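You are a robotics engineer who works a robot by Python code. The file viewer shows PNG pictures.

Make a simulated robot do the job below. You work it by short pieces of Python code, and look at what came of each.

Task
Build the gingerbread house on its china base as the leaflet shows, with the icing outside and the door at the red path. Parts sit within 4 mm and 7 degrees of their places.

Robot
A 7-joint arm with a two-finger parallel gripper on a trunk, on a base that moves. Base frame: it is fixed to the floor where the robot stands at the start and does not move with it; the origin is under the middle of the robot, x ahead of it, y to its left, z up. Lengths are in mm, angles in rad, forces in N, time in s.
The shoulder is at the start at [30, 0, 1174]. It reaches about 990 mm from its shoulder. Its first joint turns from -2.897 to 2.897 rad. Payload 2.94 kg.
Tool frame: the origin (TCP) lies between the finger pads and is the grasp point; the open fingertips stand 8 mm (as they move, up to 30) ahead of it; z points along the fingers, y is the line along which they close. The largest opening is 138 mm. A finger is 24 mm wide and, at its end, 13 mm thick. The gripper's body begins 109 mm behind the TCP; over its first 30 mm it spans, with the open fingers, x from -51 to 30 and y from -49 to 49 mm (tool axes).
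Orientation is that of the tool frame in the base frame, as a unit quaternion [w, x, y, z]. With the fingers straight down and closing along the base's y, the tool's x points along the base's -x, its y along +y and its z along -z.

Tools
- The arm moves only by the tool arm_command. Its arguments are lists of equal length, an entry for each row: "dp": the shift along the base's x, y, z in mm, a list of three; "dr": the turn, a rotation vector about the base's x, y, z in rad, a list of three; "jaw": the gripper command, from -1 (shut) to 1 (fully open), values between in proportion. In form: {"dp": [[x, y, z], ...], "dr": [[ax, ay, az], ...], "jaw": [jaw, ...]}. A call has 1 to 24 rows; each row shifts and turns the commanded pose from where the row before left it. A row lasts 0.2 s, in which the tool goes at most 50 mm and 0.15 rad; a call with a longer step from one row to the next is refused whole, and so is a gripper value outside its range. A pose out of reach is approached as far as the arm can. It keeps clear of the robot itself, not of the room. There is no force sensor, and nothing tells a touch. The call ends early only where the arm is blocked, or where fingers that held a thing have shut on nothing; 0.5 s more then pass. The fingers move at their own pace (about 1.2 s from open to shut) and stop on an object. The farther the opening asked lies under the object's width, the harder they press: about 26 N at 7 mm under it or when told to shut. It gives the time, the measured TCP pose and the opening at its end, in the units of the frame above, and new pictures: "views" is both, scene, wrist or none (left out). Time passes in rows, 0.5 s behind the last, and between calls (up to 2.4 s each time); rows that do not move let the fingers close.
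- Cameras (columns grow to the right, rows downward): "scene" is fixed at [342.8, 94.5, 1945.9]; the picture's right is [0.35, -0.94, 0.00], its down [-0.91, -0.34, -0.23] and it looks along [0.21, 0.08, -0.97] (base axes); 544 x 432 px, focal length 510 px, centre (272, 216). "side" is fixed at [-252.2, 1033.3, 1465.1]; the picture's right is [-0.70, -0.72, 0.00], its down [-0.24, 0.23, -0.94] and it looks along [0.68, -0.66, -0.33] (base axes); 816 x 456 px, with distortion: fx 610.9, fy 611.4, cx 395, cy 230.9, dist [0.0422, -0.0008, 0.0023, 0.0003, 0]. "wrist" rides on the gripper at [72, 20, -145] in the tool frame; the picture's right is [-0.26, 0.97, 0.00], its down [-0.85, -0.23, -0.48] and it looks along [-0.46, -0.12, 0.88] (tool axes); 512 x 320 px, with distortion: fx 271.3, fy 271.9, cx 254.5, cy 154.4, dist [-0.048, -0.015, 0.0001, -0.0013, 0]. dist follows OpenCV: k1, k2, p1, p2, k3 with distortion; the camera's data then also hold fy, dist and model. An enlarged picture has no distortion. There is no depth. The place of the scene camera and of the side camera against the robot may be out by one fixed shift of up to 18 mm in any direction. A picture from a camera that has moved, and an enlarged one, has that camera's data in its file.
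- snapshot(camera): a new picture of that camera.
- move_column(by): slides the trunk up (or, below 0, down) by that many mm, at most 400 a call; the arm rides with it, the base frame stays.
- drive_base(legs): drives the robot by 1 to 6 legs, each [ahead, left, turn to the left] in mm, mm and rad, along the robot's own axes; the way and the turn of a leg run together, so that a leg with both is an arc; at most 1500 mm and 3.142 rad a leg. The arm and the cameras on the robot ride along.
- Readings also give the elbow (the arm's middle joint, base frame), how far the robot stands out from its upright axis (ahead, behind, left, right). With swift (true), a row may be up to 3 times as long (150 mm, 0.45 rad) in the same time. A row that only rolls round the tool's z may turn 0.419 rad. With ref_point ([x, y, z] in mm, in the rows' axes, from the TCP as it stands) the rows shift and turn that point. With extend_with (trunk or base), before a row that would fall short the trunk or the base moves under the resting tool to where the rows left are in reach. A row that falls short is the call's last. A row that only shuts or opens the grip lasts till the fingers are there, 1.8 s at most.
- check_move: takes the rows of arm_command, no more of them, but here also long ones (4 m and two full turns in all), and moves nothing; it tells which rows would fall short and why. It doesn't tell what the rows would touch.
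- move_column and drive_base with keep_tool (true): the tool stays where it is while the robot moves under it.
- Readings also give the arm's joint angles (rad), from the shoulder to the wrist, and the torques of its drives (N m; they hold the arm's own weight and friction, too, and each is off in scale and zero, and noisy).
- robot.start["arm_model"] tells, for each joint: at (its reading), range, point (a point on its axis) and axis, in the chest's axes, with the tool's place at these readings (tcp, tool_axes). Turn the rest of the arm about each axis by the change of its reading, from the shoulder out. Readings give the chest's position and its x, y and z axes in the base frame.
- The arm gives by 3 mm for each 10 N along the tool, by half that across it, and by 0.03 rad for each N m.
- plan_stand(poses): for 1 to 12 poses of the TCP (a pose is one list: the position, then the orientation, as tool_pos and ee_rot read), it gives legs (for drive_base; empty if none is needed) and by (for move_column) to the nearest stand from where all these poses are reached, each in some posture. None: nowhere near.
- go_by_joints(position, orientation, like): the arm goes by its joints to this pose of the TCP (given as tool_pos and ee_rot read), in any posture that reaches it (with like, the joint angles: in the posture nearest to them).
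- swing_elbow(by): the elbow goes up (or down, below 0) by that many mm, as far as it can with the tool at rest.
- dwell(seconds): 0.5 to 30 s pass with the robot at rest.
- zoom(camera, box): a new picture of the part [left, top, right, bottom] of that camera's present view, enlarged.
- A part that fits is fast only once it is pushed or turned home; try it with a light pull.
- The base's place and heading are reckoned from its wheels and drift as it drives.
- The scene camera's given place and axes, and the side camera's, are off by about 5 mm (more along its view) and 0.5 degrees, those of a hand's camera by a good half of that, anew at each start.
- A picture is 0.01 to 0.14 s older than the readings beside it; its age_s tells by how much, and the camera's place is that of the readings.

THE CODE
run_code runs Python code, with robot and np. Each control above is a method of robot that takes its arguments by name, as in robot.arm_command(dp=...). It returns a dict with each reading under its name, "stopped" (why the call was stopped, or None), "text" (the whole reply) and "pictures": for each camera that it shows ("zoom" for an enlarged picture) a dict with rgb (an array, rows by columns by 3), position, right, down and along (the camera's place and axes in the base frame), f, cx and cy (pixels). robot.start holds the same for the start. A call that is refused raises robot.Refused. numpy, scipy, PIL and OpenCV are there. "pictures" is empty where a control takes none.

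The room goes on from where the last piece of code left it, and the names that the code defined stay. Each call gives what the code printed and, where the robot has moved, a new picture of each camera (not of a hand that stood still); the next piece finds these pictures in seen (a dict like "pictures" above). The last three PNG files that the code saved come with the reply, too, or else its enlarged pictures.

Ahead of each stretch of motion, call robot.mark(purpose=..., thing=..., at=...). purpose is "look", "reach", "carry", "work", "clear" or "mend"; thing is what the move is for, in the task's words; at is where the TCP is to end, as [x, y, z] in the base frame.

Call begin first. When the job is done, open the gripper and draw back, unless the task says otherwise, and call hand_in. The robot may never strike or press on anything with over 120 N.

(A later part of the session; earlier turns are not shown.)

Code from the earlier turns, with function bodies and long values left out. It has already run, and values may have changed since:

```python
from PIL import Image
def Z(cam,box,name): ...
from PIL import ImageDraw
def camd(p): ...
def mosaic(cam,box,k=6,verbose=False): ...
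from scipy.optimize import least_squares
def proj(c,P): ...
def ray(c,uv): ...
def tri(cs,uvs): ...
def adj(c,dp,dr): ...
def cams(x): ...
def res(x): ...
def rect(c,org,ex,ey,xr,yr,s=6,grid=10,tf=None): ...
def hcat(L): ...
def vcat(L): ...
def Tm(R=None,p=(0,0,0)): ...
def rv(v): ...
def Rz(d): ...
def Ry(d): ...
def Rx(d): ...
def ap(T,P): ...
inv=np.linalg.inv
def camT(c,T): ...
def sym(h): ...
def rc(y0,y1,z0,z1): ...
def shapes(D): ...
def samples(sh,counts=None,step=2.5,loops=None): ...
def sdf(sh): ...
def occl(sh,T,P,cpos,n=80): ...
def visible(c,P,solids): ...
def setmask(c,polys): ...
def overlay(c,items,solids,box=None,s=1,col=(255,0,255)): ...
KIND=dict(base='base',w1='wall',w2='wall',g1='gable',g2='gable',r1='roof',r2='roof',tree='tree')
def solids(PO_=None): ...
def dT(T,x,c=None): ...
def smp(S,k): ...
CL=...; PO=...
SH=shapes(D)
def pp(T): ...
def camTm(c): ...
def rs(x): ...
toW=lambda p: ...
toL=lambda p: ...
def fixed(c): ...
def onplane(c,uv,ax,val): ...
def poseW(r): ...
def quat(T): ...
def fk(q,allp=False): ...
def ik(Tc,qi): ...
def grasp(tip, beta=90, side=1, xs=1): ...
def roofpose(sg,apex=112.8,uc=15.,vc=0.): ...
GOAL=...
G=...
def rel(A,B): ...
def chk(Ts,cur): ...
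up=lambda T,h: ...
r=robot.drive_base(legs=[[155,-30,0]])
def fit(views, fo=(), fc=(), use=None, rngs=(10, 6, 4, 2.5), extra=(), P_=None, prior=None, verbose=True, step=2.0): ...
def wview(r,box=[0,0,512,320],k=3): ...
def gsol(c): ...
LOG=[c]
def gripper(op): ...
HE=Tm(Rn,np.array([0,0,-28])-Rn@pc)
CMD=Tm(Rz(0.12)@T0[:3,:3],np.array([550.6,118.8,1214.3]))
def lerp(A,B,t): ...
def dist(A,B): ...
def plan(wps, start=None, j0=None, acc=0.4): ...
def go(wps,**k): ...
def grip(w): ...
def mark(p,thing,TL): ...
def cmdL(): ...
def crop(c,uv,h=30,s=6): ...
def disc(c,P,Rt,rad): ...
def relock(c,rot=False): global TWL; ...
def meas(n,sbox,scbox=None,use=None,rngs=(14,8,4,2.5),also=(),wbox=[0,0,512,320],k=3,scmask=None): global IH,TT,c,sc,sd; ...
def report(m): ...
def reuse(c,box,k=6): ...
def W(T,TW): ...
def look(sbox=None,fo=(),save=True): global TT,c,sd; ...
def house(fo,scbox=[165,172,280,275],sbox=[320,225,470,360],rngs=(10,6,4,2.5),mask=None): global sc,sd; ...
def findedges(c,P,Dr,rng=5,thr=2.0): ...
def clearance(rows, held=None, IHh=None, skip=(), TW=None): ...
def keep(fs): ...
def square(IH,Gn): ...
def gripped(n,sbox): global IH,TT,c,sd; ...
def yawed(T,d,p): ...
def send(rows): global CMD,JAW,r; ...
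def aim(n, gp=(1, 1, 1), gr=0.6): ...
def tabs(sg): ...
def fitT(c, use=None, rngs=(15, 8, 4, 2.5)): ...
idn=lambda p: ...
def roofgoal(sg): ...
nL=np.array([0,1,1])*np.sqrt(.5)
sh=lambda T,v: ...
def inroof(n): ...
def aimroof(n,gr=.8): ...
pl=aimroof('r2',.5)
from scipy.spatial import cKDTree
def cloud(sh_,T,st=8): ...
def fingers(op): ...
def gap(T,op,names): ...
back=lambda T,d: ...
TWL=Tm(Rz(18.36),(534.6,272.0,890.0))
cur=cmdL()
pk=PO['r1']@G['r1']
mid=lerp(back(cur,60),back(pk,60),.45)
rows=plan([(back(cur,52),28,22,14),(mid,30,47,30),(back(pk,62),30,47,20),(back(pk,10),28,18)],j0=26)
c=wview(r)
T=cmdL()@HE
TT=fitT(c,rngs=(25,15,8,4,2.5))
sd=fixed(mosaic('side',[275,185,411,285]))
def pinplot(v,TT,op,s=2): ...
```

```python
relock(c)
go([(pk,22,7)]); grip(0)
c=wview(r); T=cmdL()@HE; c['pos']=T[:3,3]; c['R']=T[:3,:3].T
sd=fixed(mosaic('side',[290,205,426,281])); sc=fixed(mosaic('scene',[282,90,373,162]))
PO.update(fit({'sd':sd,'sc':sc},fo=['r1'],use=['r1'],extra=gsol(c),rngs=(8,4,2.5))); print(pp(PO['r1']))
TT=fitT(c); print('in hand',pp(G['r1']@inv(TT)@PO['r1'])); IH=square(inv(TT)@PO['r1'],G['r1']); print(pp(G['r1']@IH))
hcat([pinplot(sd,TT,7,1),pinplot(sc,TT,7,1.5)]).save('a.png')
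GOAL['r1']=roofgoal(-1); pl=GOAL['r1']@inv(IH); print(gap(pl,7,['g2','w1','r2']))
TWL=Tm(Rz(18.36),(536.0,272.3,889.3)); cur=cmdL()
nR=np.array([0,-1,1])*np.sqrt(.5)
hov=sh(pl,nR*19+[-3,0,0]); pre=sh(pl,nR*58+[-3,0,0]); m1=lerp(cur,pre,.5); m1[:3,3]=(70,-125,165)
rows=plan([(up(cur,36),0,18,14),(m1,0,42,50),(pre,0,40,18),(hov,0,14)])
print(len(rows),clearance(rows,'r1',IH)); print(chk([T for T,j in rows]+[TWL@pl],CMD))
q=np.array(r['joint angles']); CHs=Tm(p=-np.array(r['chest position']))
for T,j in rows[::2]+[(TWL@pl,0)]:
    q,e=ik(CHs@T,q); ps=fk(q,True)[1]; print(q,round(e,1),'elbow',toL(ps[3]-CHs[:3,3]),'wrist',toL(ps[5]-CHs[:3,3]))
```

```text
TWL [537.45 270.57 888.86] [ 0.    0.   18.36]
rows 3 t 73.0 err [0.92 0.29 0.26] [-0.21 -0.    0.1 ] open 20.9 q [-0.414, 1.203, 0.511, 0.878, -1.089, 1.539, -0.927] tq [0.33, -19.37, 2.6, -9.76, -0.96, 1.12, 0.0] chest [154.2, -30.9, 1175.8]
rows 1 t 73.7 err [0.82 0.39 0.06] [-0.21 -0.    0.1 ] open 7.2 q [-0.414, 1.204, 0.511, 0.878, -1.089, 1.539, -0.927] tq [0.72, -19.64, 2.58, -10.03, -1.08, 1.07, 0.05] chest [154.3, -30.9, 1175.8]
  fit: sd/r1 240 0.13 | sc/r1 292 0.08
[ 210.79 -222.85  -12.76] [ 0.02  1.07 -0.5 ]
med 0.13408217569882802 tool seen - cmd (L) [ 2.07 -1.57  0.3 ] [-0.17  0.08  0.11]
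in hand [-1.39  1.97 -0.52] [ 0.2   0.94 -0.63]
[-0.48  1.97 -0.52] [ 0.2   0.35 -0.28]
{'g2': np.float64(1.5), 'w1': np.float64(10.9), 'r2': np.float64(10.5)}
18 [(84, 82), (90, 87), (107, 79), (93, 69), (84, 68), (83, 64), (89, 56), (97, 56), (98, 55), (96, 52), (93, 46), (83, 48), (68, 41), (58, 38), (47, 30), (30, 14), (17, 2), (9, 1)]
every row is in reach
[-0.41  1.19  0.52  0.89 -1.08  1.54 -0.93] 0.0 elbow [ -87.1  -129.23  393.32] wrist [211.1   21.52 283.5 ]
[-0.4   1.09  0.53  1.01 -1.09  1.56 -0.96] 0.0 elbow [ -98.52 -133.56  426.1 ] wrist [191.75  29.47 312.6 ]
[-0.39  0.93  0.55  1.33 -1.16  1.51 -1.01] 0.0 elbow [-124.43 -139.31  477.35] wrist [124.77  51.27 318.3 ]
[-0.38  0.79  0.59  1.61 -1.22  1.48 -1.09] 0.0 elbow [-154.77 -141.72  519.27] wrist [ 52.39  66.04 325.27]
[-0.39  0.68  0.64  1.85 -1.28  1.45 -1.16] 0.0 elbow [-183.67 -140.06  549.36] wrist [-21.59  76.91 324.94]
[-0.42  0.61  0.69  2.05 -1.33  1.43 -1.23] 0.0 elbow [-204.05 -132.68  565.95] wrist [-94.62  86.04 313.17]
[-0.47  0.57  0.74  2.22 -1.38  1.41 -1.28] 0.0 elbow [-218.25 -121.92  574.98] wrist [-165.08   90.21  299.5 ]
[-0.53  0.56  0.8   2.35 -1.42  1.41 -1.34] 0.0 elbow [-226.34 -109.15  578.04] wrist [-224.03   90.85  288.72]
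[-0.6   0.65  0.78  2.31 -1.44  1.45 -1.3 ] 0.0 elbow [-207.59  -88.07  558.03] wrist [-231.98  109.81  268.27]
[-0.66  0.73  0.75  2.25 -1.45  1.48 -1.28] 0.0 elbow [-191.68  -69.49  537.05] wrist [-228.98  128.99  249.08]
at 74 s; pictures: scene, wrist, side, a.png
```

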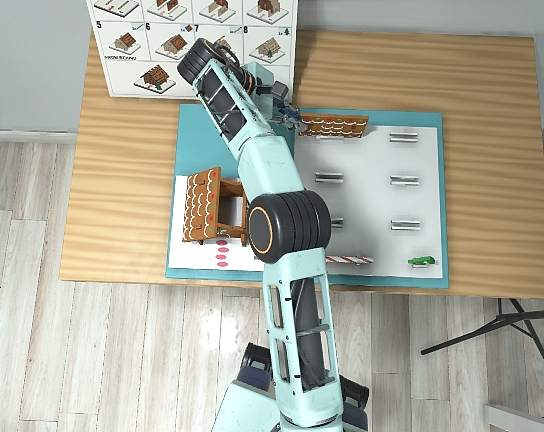

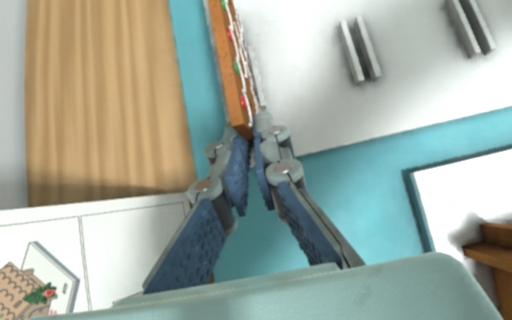

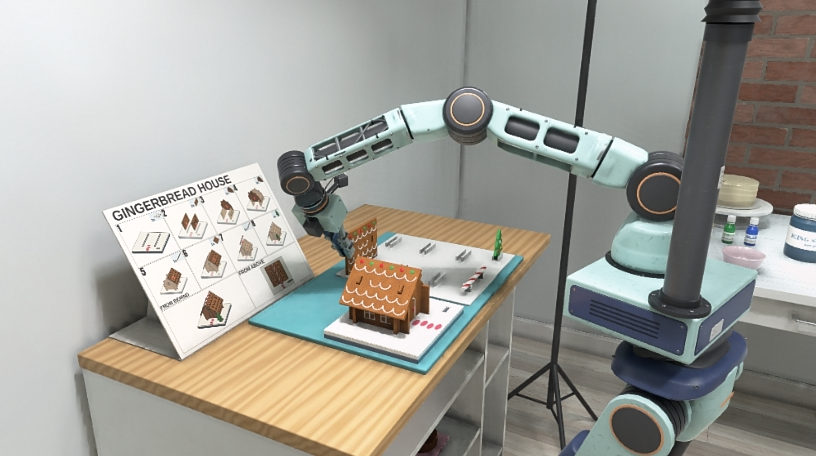

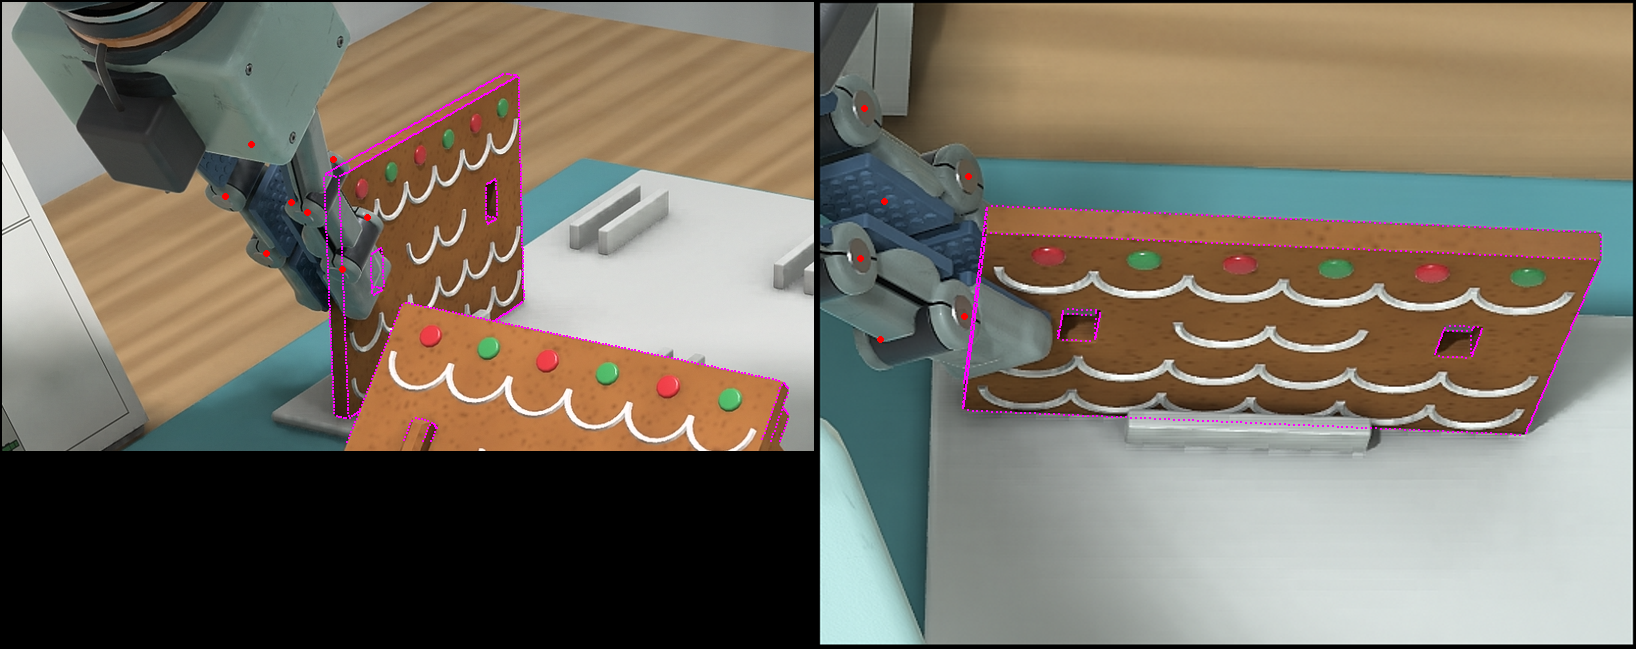

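```python
hov=sh(pl,nR*20+[-4,0,0]); pre=sh(pl,nR*58+[-5,0,0]); m1=lerp(cur,pre,.5); m1[:3,3]=(70,-125,165)
rows=plan([(up(cur,36),0,16,12),(m1,0,42,50),(pre,0,40,18),(hov,0,14)])
mark('carry','second roof panel',pl); send(rows)
meas('r1',[335,225,471,340],[190,160,285,260]); inroof('r1')
```

```text
rows 18 t 77.7 err [-0.16  0.91  0.9 ] [-0.24  0.18  0.21] open 7.2 q [-0.609, 0.667, 0.777, 2.3, -1.436, 1.457, -1.302] tq [0.28, -10.53, 3.12, -5.27, -0.6, 2.25, 0.12] chest [154.3, -30.9, 1175.3]
  fit: w/base 78 0.18 | w/w1 1 0.94 | w/w2 55 0.29 | w/g1 16 0.20 | w/g2 92 0.13 | w/r1 123 0.23 | w/r2 247 0.15 | w/tree 156 0.39 | sd/r1 198 0.16 | sc/r1 356 0.11
tool seen - cmd (L) [2.23 1.9  0.46] [-0.29  0.34  0.18]
in hand [-0.79  1.98 -0.03] [ 0.11  0.44 -0.54]
r1 off goal [ -1.93 -12.14  14.98] [-0.37  0.1   0.06]
holes off (out, along ridge, up slope): [array([18.75,  1.86,  1.96]), array([18.91,  1.85,  2.  ])] rot [0.03 0.37 0.11]
at 78 s; pictures: scene, wrist, side, a.png, b.png, c.png
```

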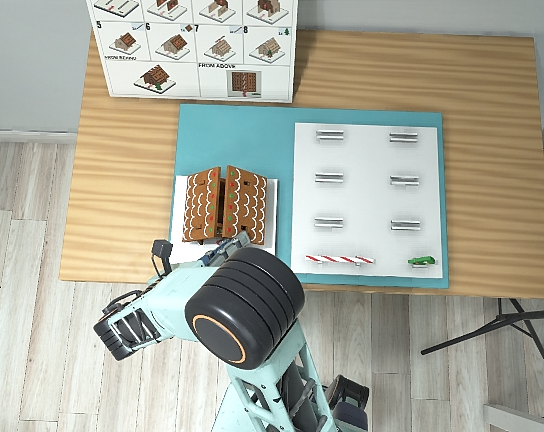

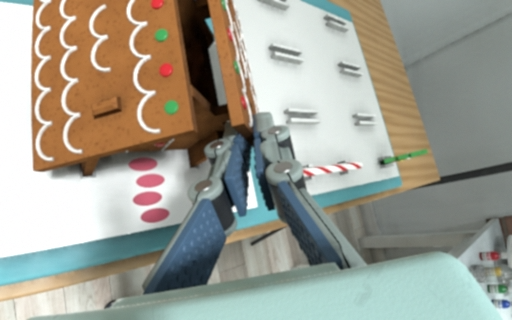

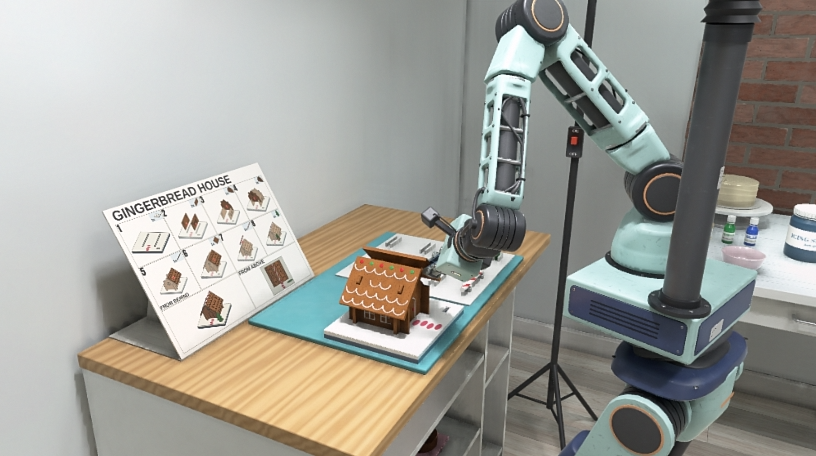

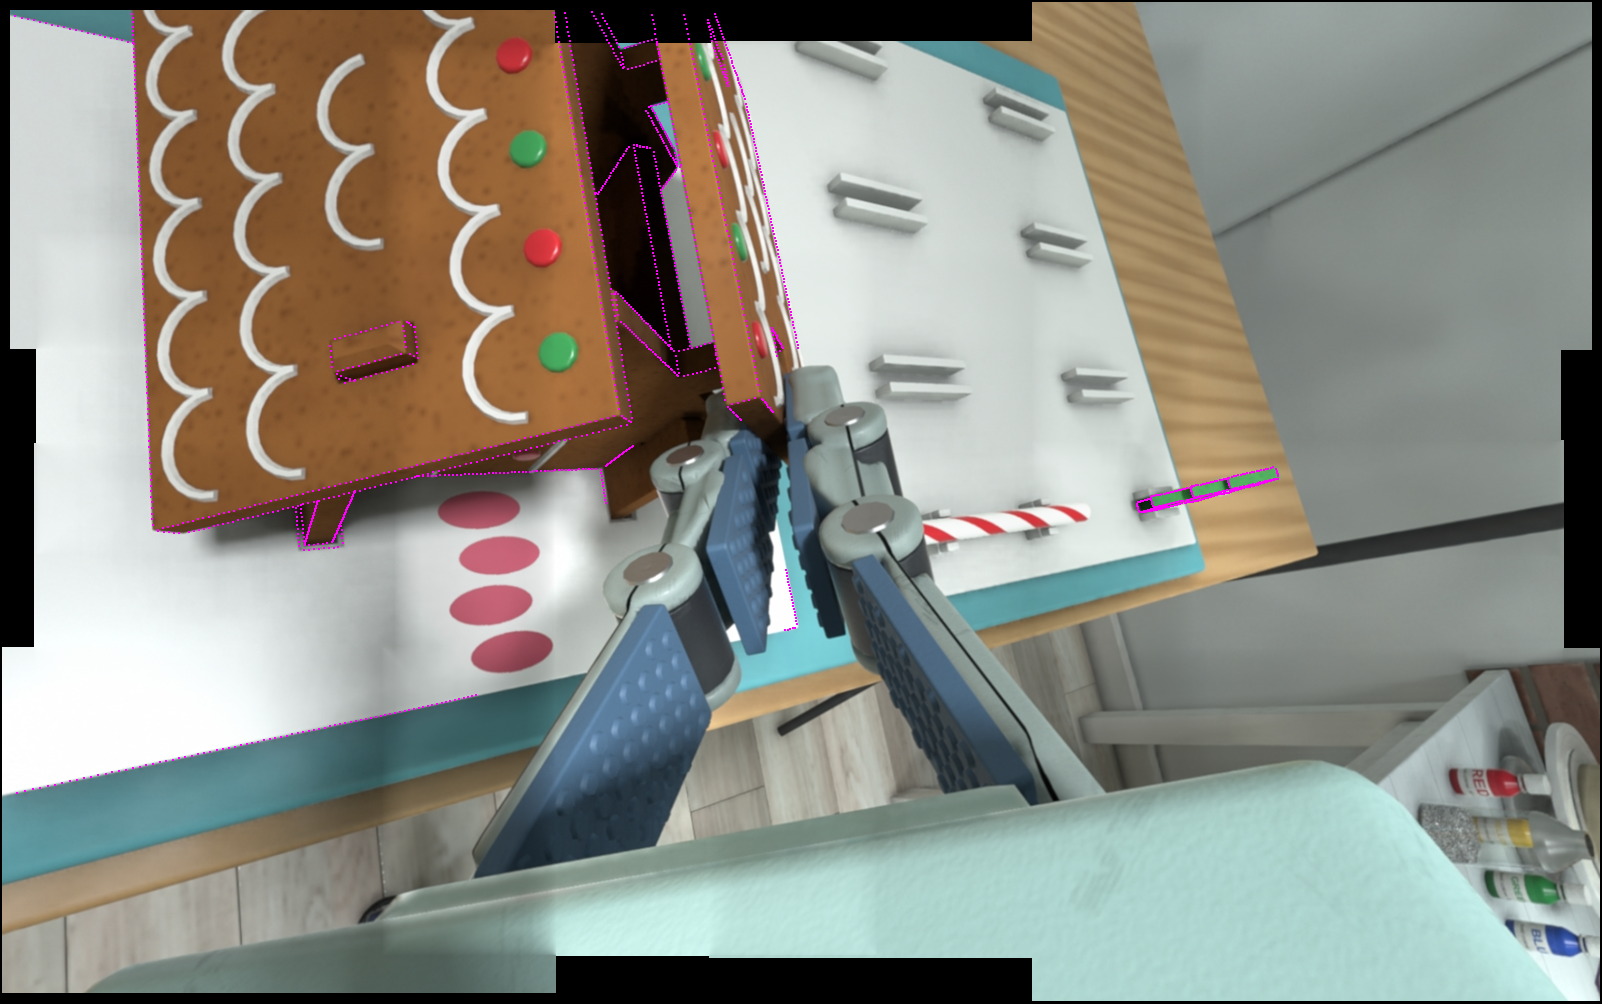

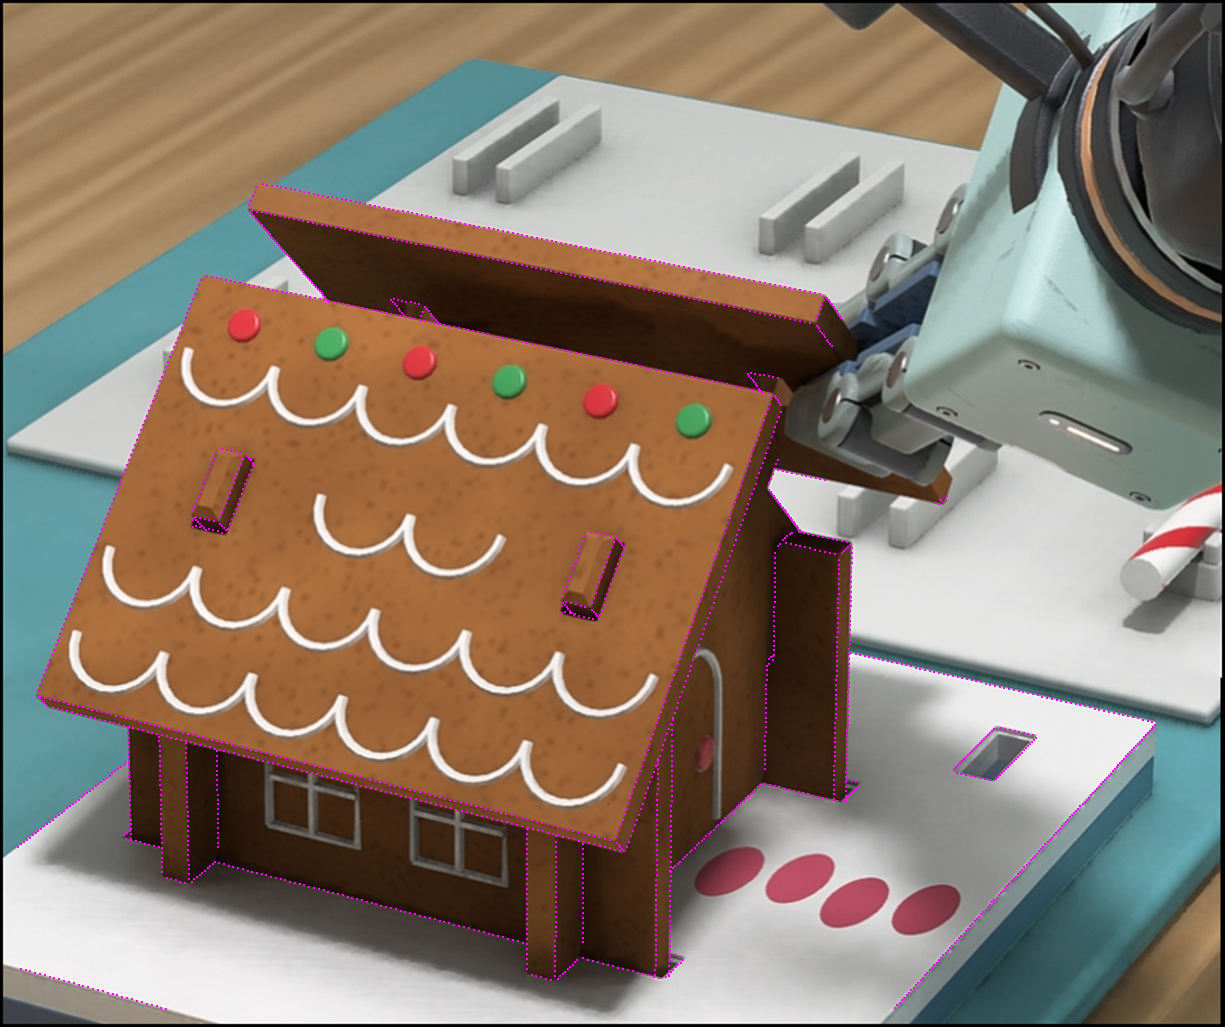

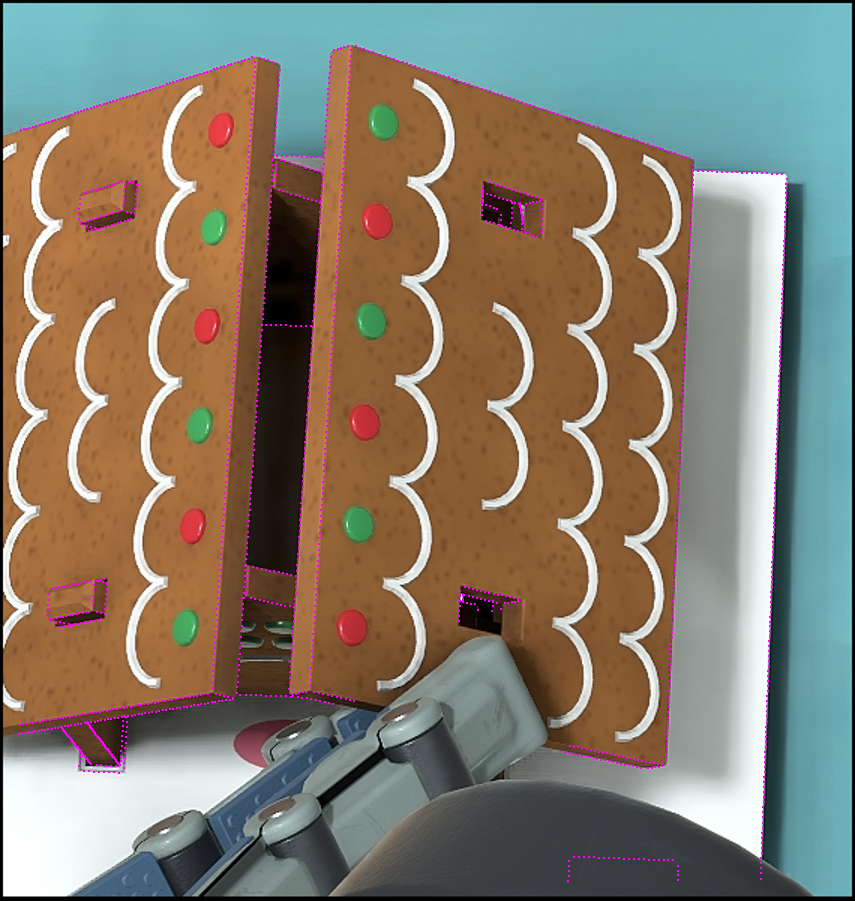

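```python
relock(c); pl=aimroof('r1',.7)
go([(sh(pl,nR*15.5+[-.4,0,0]),0,3,1),(sh(pl,nR*12.3+[-.3,0,0]),0,2.5)])
meas('r1',[335,235,471,340],[190,160,280,260]); inroof('r1'); keep('c')
```

```text
TWL [534.52 269.83 888.86] [ 0.    0.   18.36]
rows 3 t 78.8 err [-1.48 -0.32  1.15] [-0.38  0.23  0.26] open 7.2 q [-0.621, 0.686, 0.768, 2.292, -1.443, 1.461, -1.292] tq [0.32, -10.65, 2.9, -5.07, -0.49, 2.59, 0.04] chest [154.3, -31.0, 1175.3]
  fit: w/base 63 0.21 | w/w1 1 0.91 | w/w2 47 0.24 | w/g1 5 0.49 | w/g2 87 0.14 | w/r1 125 0.19 | w/r2 241 0.16 | w/tree 156 0.47 | sd/r1 174 0.24 | sc/r1 355 0.12
tool seen - cmd (L) [-1.44 -0.74  0.79] [-0.51  0.42  0.2 ]
in hand [-0.63  2.02  0.03] [ 0.11  0.37 -0.48]
r1 off goal [-1.89 -9.56  9.57] [-0.27  0.15  0.08]
holes off (out, along ridge, up slope): [array([13.16,  1.8 , -0.05]), array([13.4 ,  1.8 ,  0.02])] rot [0.05 0.27 0.16]
at 79 s; pictures: scene, wrist, side, c.png
```

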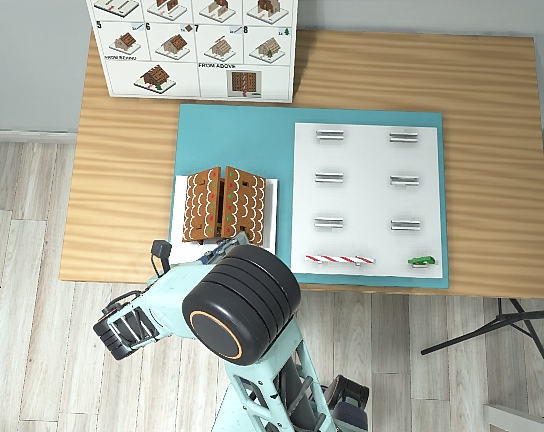

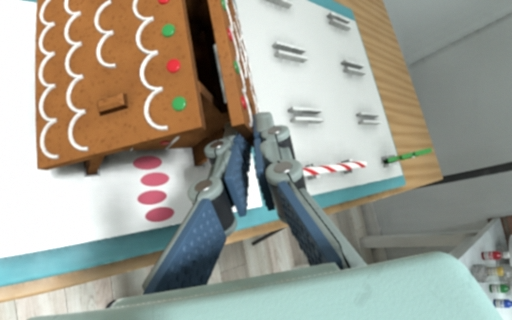

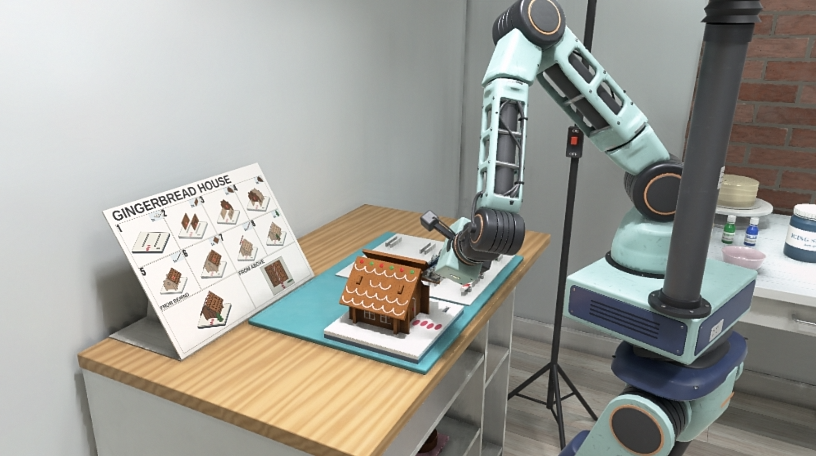

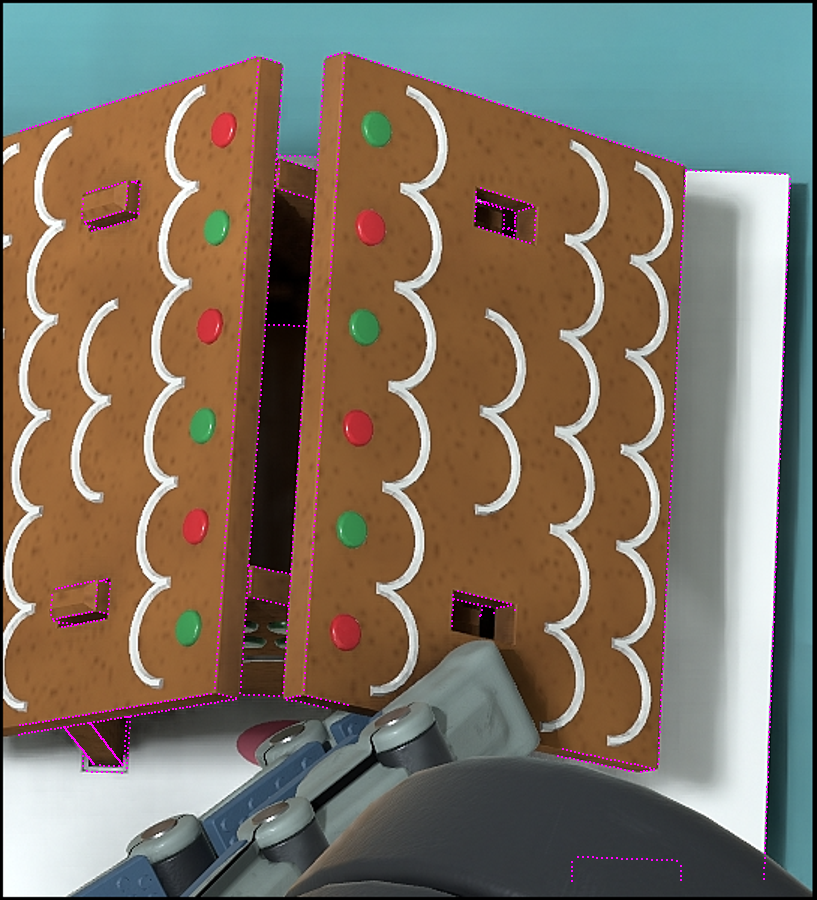

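```python
P2=fit({'w':c,'sd':sd,'sc':sc},fo=['g2','r2'],fc=['w'],extra=gsol(c),rngs=(4,2.5))
for m in('g2','r2'): e=rel(PO[m],P2[m]); print(m,np.array(e[0]),np.degrees(e[1]))
print(gap(TT,7,['g2','w1','r2']))
z=reuse(c,[190,100,275,153]); a=overlay(z,[],[],s=1.8); 
u=proj(sd,ap(PO['r1'],[8,50,56])); b=overlay(sd,[],[],(u[0]-70,u[1]-60,u[0]+70,u[1]+60),5)
hcat([Image.fromarray((255*(np.array(i)/255.)**.55).astype(np.uint8)) for i in(a,b)]).save('a.png')
```

```text
fit: w/base 63 0.34 | w/w1 1 0.79 | w/w2 48 0.08 | w/g1 5 0.39 | w/g2 86 0.13 | w/r1 124 0.19 | w/r2 241 0.14 | w/tree 156 0.33 | sd/g2 122 0.10 | sd/r2 377 0.15 | sc/g2 51 0.18 | sc/r2 287 0.25
g2 [ 0.05  0.1  -0.08] [ 0.11 -0.08  0.05]
r2 [ 0.02 -0.12  0.01] [-0.01  0.02 -0.02]
{'g2': np.float64(3.2), 'w1': np.float64(13.6), 'r2': np.float64(12.1)}
at 79 s; pictures: a.png
```

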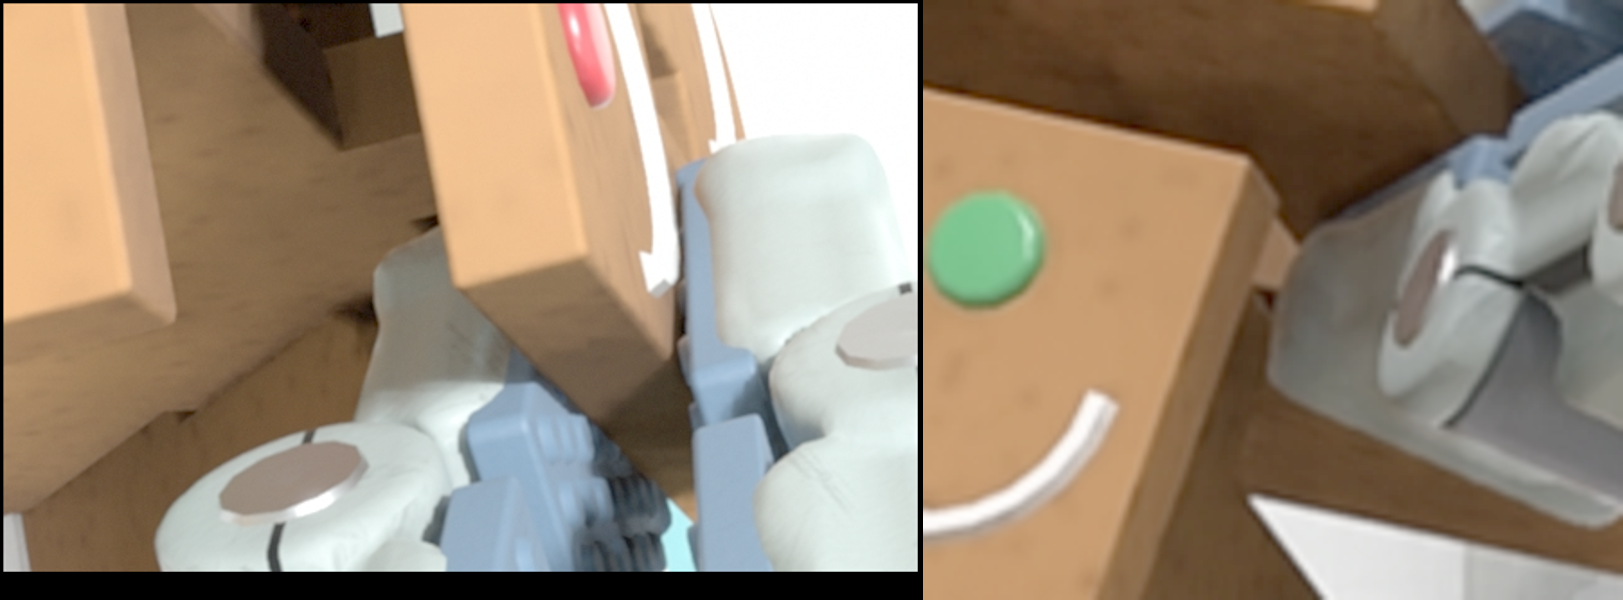

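```python
relock(c); pl=aimroof('r1',.5)
go([(sh(pl,nR*12.3+[-.2,0,0]),0,1.5,.4),(sh(pl,nR*9.0+[-.2,0,0]),0,2)])
meas('r1',[335,235,471,340],[190,160,280,260]); inroof('r1'); keep('c')
```

```text
TWL [535.62 271.18 888.2 ] [ 0.    0.   18.36]
rows 3 t 79.7 err [-0.17  0.28  0.54] [-0.34 -0.08  0.38] open 6.9 q [-0.634, 0.703, 0.757, 2.279, -1.452, 1.468, -1.279] tq [0.84, -11.53, 3.53, -4.62, -0.54, 2.3, 0.06] chest [154.4, -30.8, 1175.3]
  fit: w/base 91 0.37 | w/w1 2 0.66 | w/w2 48 0.30 | w/g1 3 1.84 | w/g2 79 0.15 | w/r1 120 0.41 | w/r2 242 0.31 | w/tree 156 0.31 | sd/r1 166 0.20 | sc/r1 347 0.12
tool seen - cmd (L) [ 0.48  0.75 -0.37] [-0.57  0.11  0.23]
in hand [-0.75  2.07  0.2 ] [ 0.08  0.42 -0.49]
r1 off goal [ 0.5  -5.86  6.63] [-0.23 -0.26  0.08]
holes off (out, along ridge, up slope): [array([ 8.72, -0.3 ,  0.73]), array([ 8.51, -0.3 ,  0.34])] rot [-0.24  0.23 -0.13]
at 80 s; pictures: scene, wrist, side, c.png
```

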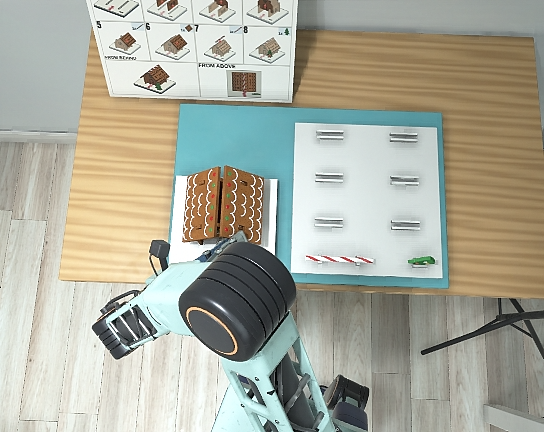

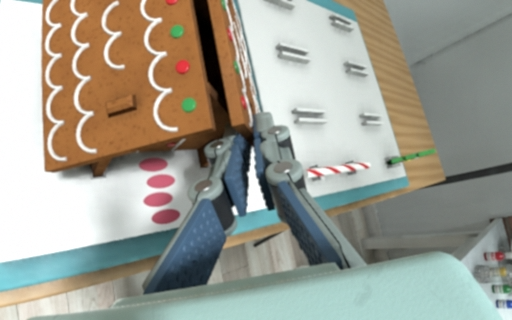

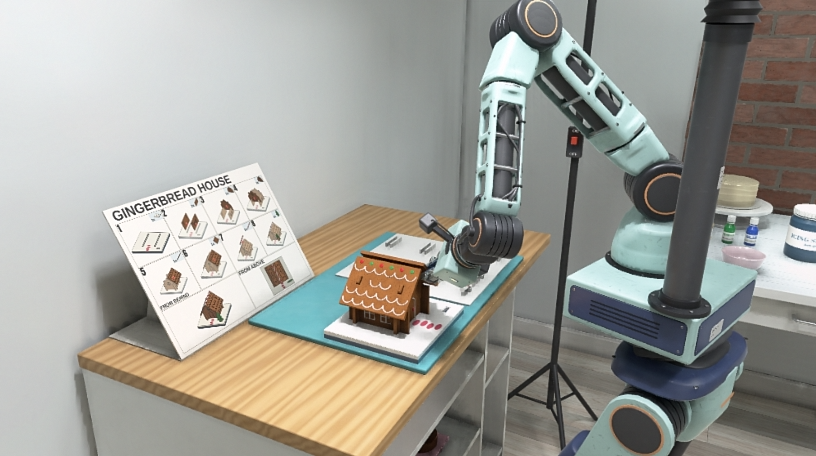

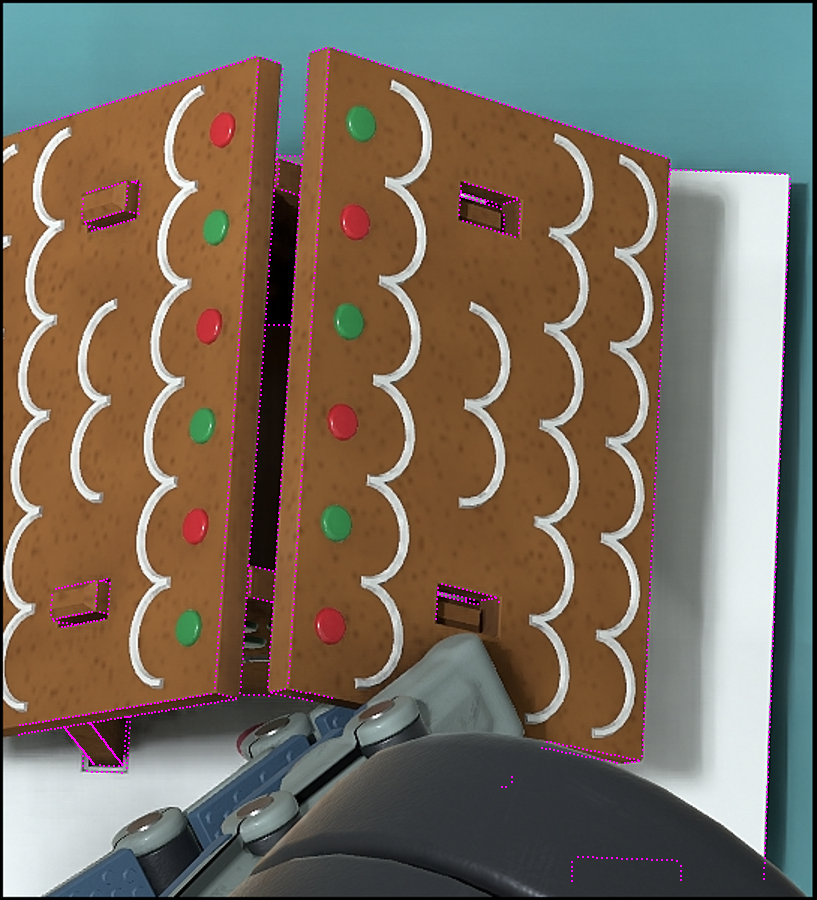

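```python
relock(c); pl=aimroof('r1',.6)
go([(sh(pl,nR*7+[-.1,0,0]),0,2,.5),(sh(pl,nR*0.1+[-.1,0,0]),0,2.5)])
meas('r1',[335,235,471,340],[180,160,271,260],also=['r2']); inroof('r1'); inroof('r2'); keep('bc')
```

```text
TWL [535.34 270.39 888.45] [ 0.    0.   18.36]
rows 4 t 80.6 err [-1.38  0.8   1.7 ] [-0.   -0.12  0.56] open 7.0 q [-0.646, 0.717, 0.756, 2.269, -1.454, 1.466, -1.269] tq [0.86, -11.56, 3.66, -4.6, -0.52, 2.43, 0.1] chest [154.3, -30.8, 1175.3]
  fit: w/base 155 0.12 | w/w1 1 0.41 | w/w2 43 0.37 | w/g1 9 0.81 | w/g2 63 0.34 | w/r1 106 0.27 | w/r2 229 0.17 | w/tree 156 0.50 | sd/r1 134 0.11 | sd/r2 388 0.24 | sc/r1 292 0.09 | sc/r2 386 0.15
tool seen - cmd (L) [-0.85 -0.12  1.19] [-0.16  0.09  0.29]
in hand [-0.67  2.    0.07] [ 0.09  0.41 -0.45]
r1 off goal [-0.69  0.07  0.96] [ 0.31 -0.09  0.12]
r2 off goal [-0.21  0.79 -0.05] [0.38 0.15 0.07]
holes off (out, along ridge, up slope): [array([0.91, 0.83, 0.87]), array([0.93, 0.83, 0.63])] rot [-0.15 -0.31  0.02]
holes off (out, along ridge, up slope): [array([ 0.21, -0.07, -0.5 ]), array([ 0.12, -0.07, -0.75])] rot [-0.16  0.38 -0.06]
at 81 s; pictures: scene, wrist, side, b.png, c.png
```

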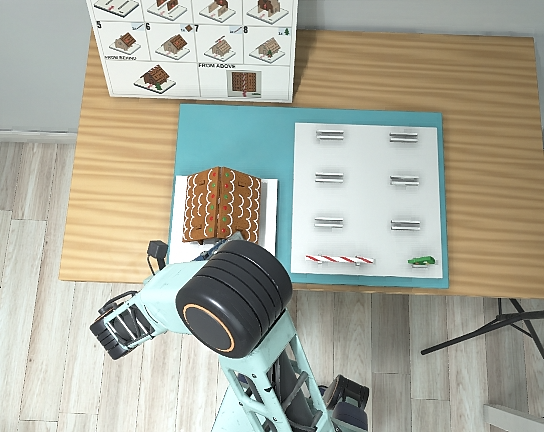

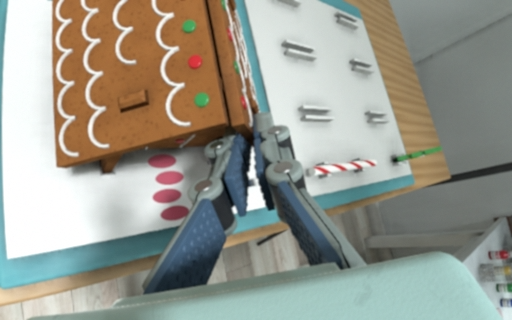

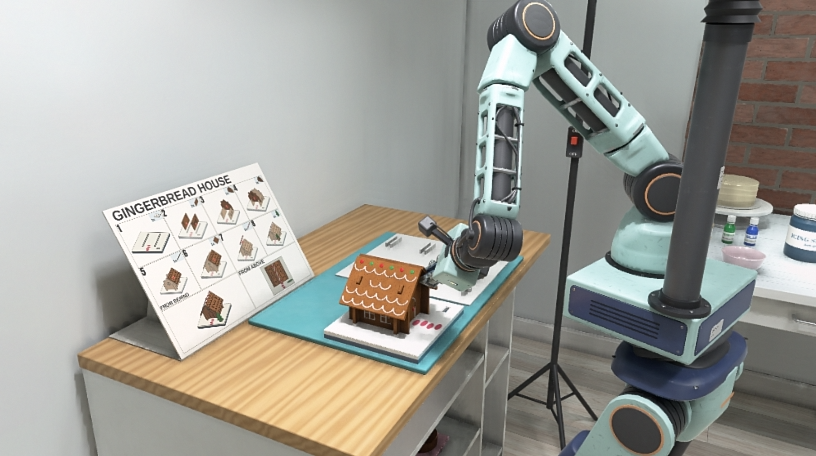

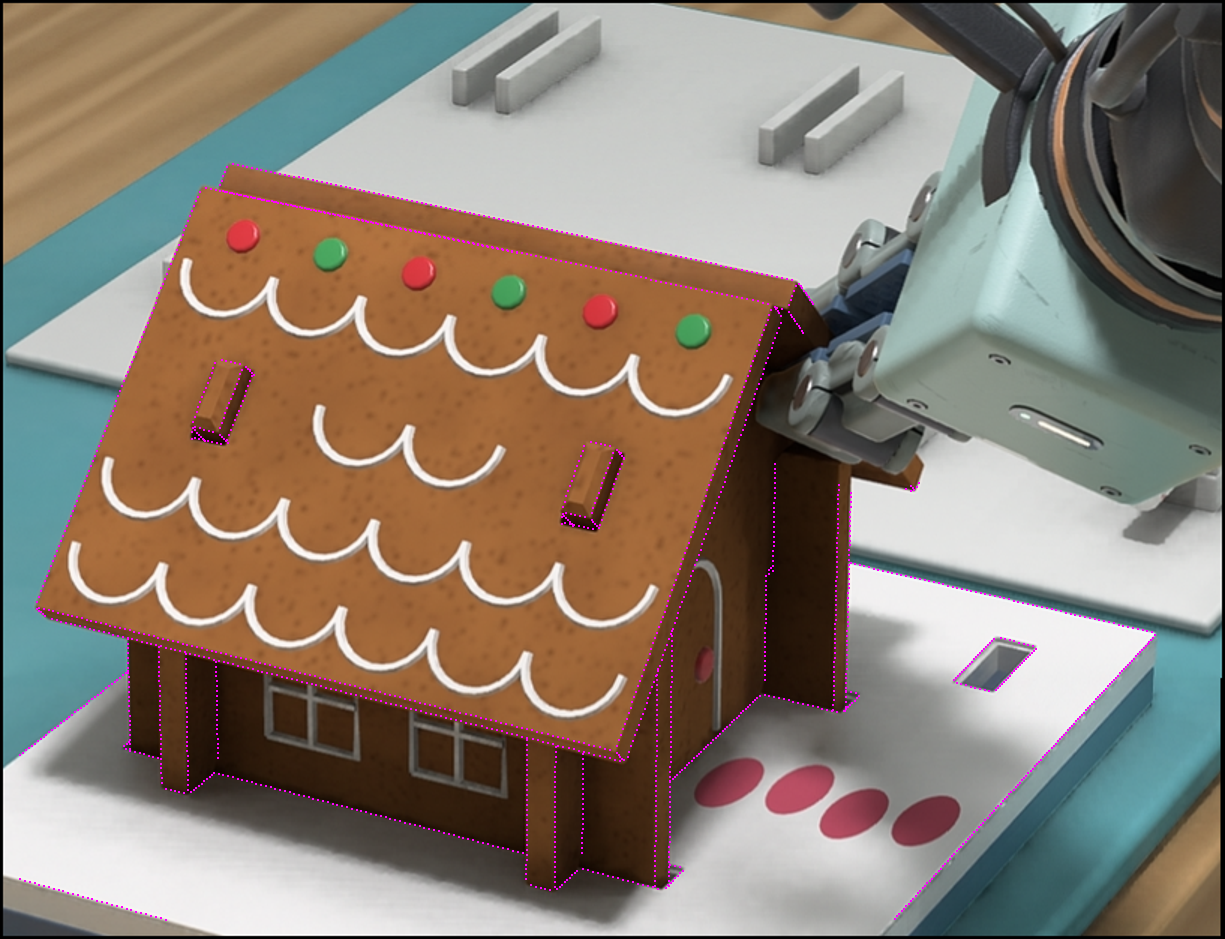

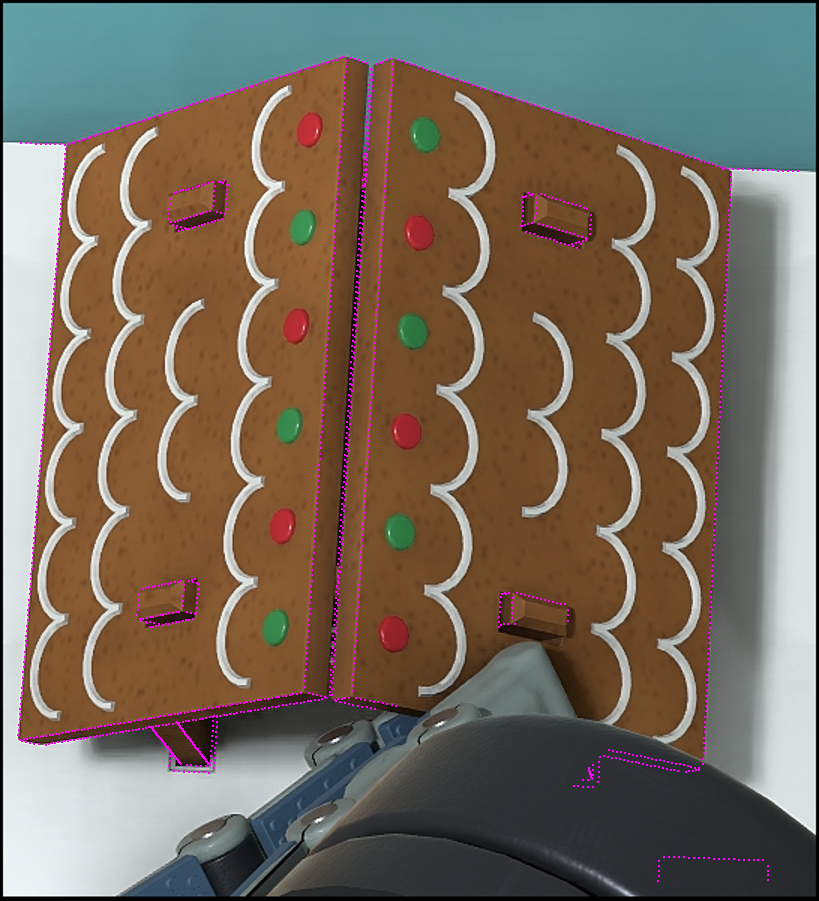

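```python
def redfit(views,x0,axis):
    # cylinder from the outermost red pixels on both sides in each view; x=(lateral, z, slope lateral, slope z, radius)
    data=[]
    def line(x):
        if axis=='v': return np.array([x[0],x0[5],x[1]]),np.array([x[2],1,x[3]])/np.linalg.norm([x[2],1,x[3]])
        return np.array([x0[5],x[0],x[1]]),np.array([1,x[2],x[3]])/np.linalg.norm([x[2],1,x[3]])
    def sd_(v,d,x):
        p,a=line(x); n=np.cross(d,a); n/=np.linalg.norm(n,axis=1)[:,None]; m=np.cross(n,d); return n@(v['pos']-p),(m@(v['pos']-p))/(m@a)
    for v in views:
        im=v['im'].astype(float); red=(im[...,0]>1.55*im[...,1])&(im[...,2]>0.85*im[...,1])&(im[...,0]>70); ij=np.argwhere(red)
        d=np.c_[(ij[:,1]+.5-v['cx'])/v['f'],(ij[:,0]+.5-v['cy'])/v['f'],np.ones(len(ij))]@v['R']; d/=np.linalg.norm(d,axis=1)[:,None]
        e,t=sd_(v,d,x0); k=(abs(e)<7.8)&(abs(t)<68); d,e,t=d[k],e[k],t[k]
        for t0 in np.arange(-70,70,46.7):
            k=np.where((t>t0)&(t<t0+46.7))[0]
            if len(k)>30:
                for s_ in(1,-1):
                    i=k[np.argsort(-s_*e[k])[:4]]
                    if (s_*e[i]).min()>3: data.append((v,d[i],s_))
    s=least_squares(lambda x:np.concatenate([sd_(v,d,x)[0]-s_*x[4] for v,d,s_ in data]),x0[:5],loss='cauchy',f_scale=.2); print(len(data),np.median(abs(s.fun)),s.x[[0,1,4]],np.degrees(s.x[2:4])); return s.x
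xc=redfit([CL['sc0'],CL['sd0'],CL['w0'],LOG[0]],[-70.3,1.7,0,0,5.5,-245.5],'v')
print(onplane(CL['sd0'],(880,565),0,xc[0]),onplane(LOG[3],(273,189),2,xc[1]),onplane(CL['sc0'],(874.5,948),2,xc[1]-3),onplane(CL['sc0'],(1280,964),2,xc[1]+5.5))
TWL=Tm(Rz(18.36),(535.8,272.0,889.5)); cur=cmdL()
G['candy']=grasp((0,0,-4.5),xs=-1); PC=Tm(p=(xc[0],-245.2,xc[1])); pk=PC@G['candy']
o1=sh(back(cur,42),(-6,0,0)); mid=lerp(o1,up(pk,50),.55); mid[:3,3]=(-105,-135,135)
rows=plan([(o1,22,18,12),(mid,30,47,40),(up(pk,52),30,47,18),(up(pk,9),30,16)],j0=20)
print(len(rows),clearance(rows)); print([gap(inv(TWL)@T,j,['g2','w1','r2','r1']) for T,j in rows[:5]]); print(chk([T for T,j in rows]+[TWL@pk],CMD))
```

```text
24 0.112710153684215 [-70.12   3.12   5.05] [-0.04  0.16]
[ -70.12 -174.81    2.76] [ -70.14 -175.09    3.12] [ -69.6  -175.28    0.12] [ -71.14 -314.95    8.62]
20 [(None, 5), (None, 7), (None, 8), (None, 9), (None, 8), (None, 16), (None, 30), (None, 42), (None, 53), (None, 60), (None, 68), (None, 77), (None, 74), (None, 64), (None, 57), (None, 50), (None, 42), (None, 27), (None, 14), (None, 10)]
[{'g2': np.float64(8.7), 'w1': np.float64(18.4), 'r2': np.float64(13.1), 'r1': np.float64(6.4)}, {'g2': np.float64(21.0), 'w1': np.float64(36.1), 'r2': np.float64(15.0), 'r1': np.float64(7.0)}, {'g2': np.float64(32.8), 'w1': np.float64(51.3), 'r2': np.float64(18.3), 'r1': np.float64(11.8)}, {'g2': np.float64(34.6), 'w1': np.float64(47.2), 'r2': np.float64(23.4), 'r1': np.float64(12.7)}, {'g2': np.float64(35.4), 'w1': np.float64(41.6), 'r2': np.float64(27.7), 'r1': np.float64(12.6)}]
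every row is in reach
at 81 s; pictures: scene, wrist, side
```

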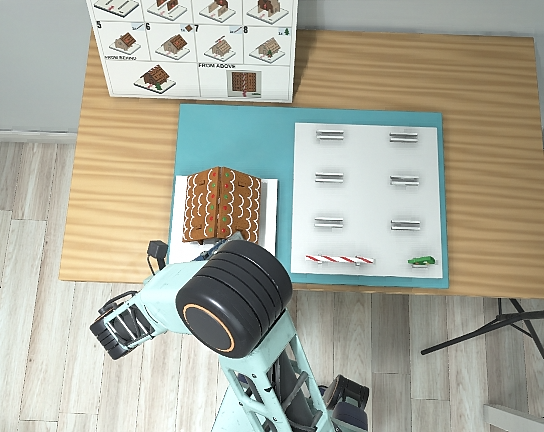

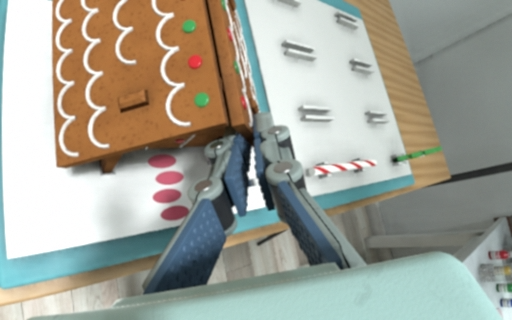

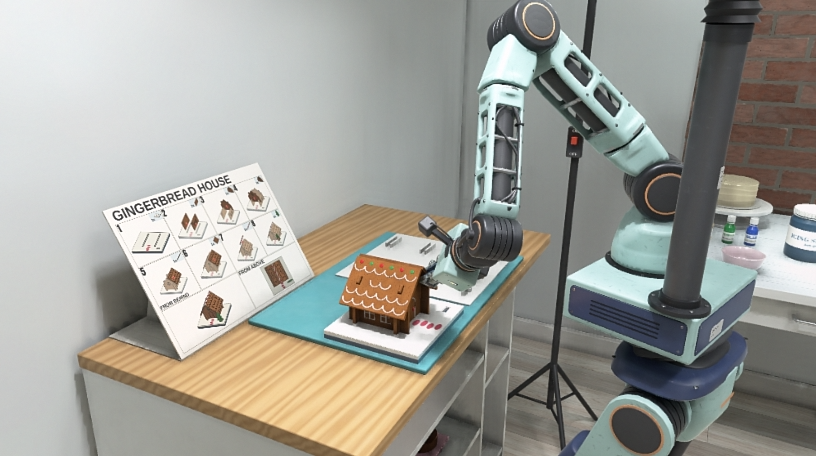

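```python
PC=Tm(p=(-70.1,-245.0,2.9)); pk=PC@G['candy']
o1=sh(back(cur,42),(-14,0,0)); mid=lerp(o1,up(pk,50),.55); mid[:3,3]=(-112,-135,138)
rows=plan([(o1,22,18,12),(mid,30,47,40),(up(pk,52),30,47,18),(up(pk,9),30,16)],j0=20)
print(clearance(rows))
mark('clear','second roof panel',o1); grip(20)
mark('reach','candy stick',pk); send(rows)
look(); house(['r1','r2','g2'],scbox=[165,160,280,275],sbox=[320,245,470,360]); inroof('r1'); inroof('r2')
sd=fixed(mosaic('side',[410,225,546,301])); pinplot(sd,TT,r['opening'],2).save('c.png')
```

```text
[(None, 5), (None, 7), (None, 12), (None, 17), (None, 16), (None, 17), (None, 27), (None, 40), (None, 52), (None, 60), (None, 68), (None, 74), (None, 82), (None, 73), (None, 64), (None, 57), (None, 49), (None, 41), (None, 25), (None, 13), (None, 10)]
rows 1 t 81.2 err [-1.38  0.7   1.8 ] [-0.04 -0.08  0.65] open 20.1 q [-0.644, 0.717, 0.756, 2.271, -1.454, 1.466, -1.269] tq [0.24, -10.73, 3.46, -4.46, -0.48, 2.32, 0.09] chest [154.2, -30.9, 1175.3]
rows 21 t 85.9 err [0.36 3.21 3.4 ] [-0.25  0.04  0.35] open 29.1 q [0.396, 0.466, 0.606, 2.251, -0.513, 0.56, -1.293] tq [-0.1, -9.09, 2.2, -6.25, -0.11, -0.13, 0.08] chest [153.4, -30.6, 1172.8]
  fit: w/base 34 0.02
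tool seen - cmd (L) [1.43 1.43 0.85] [ 0.25 -0.33 -0.13]
  fit: sd/r1 188 0.10 | sd/r2 371 0.27 | sd/g2 120 0.06 | sc/r1 364 0.11 | sc/r2 385 0.15 | sc/g2 59 0.33
r1 off goal [-0.56 -0.28 -0.3 ] [0.03 0.03 0.19]
r2 off goal [-0.19  0.77 -0.16] [0.32 0.11 0.12]
g2 off goal [0.41 0.54 0.21] [ 0.03 -0.14 -0.02]
holes off (out, along ridge, up slope): [array([-0.11,  0.67, -0.32]), array([ 0.14,  0.67, -0.49])] rot [-0.11 -0.03  0.15]
holes off (out, along ridge, up slope): [array([ 0.12, -0.04, -0.55]), array([ 0.14, -0.04, -0.82])] rot [-0.17  0.32  0.01]
at 86 s; pictures: scene, wrist, side, a.png, b.png, c.png
```

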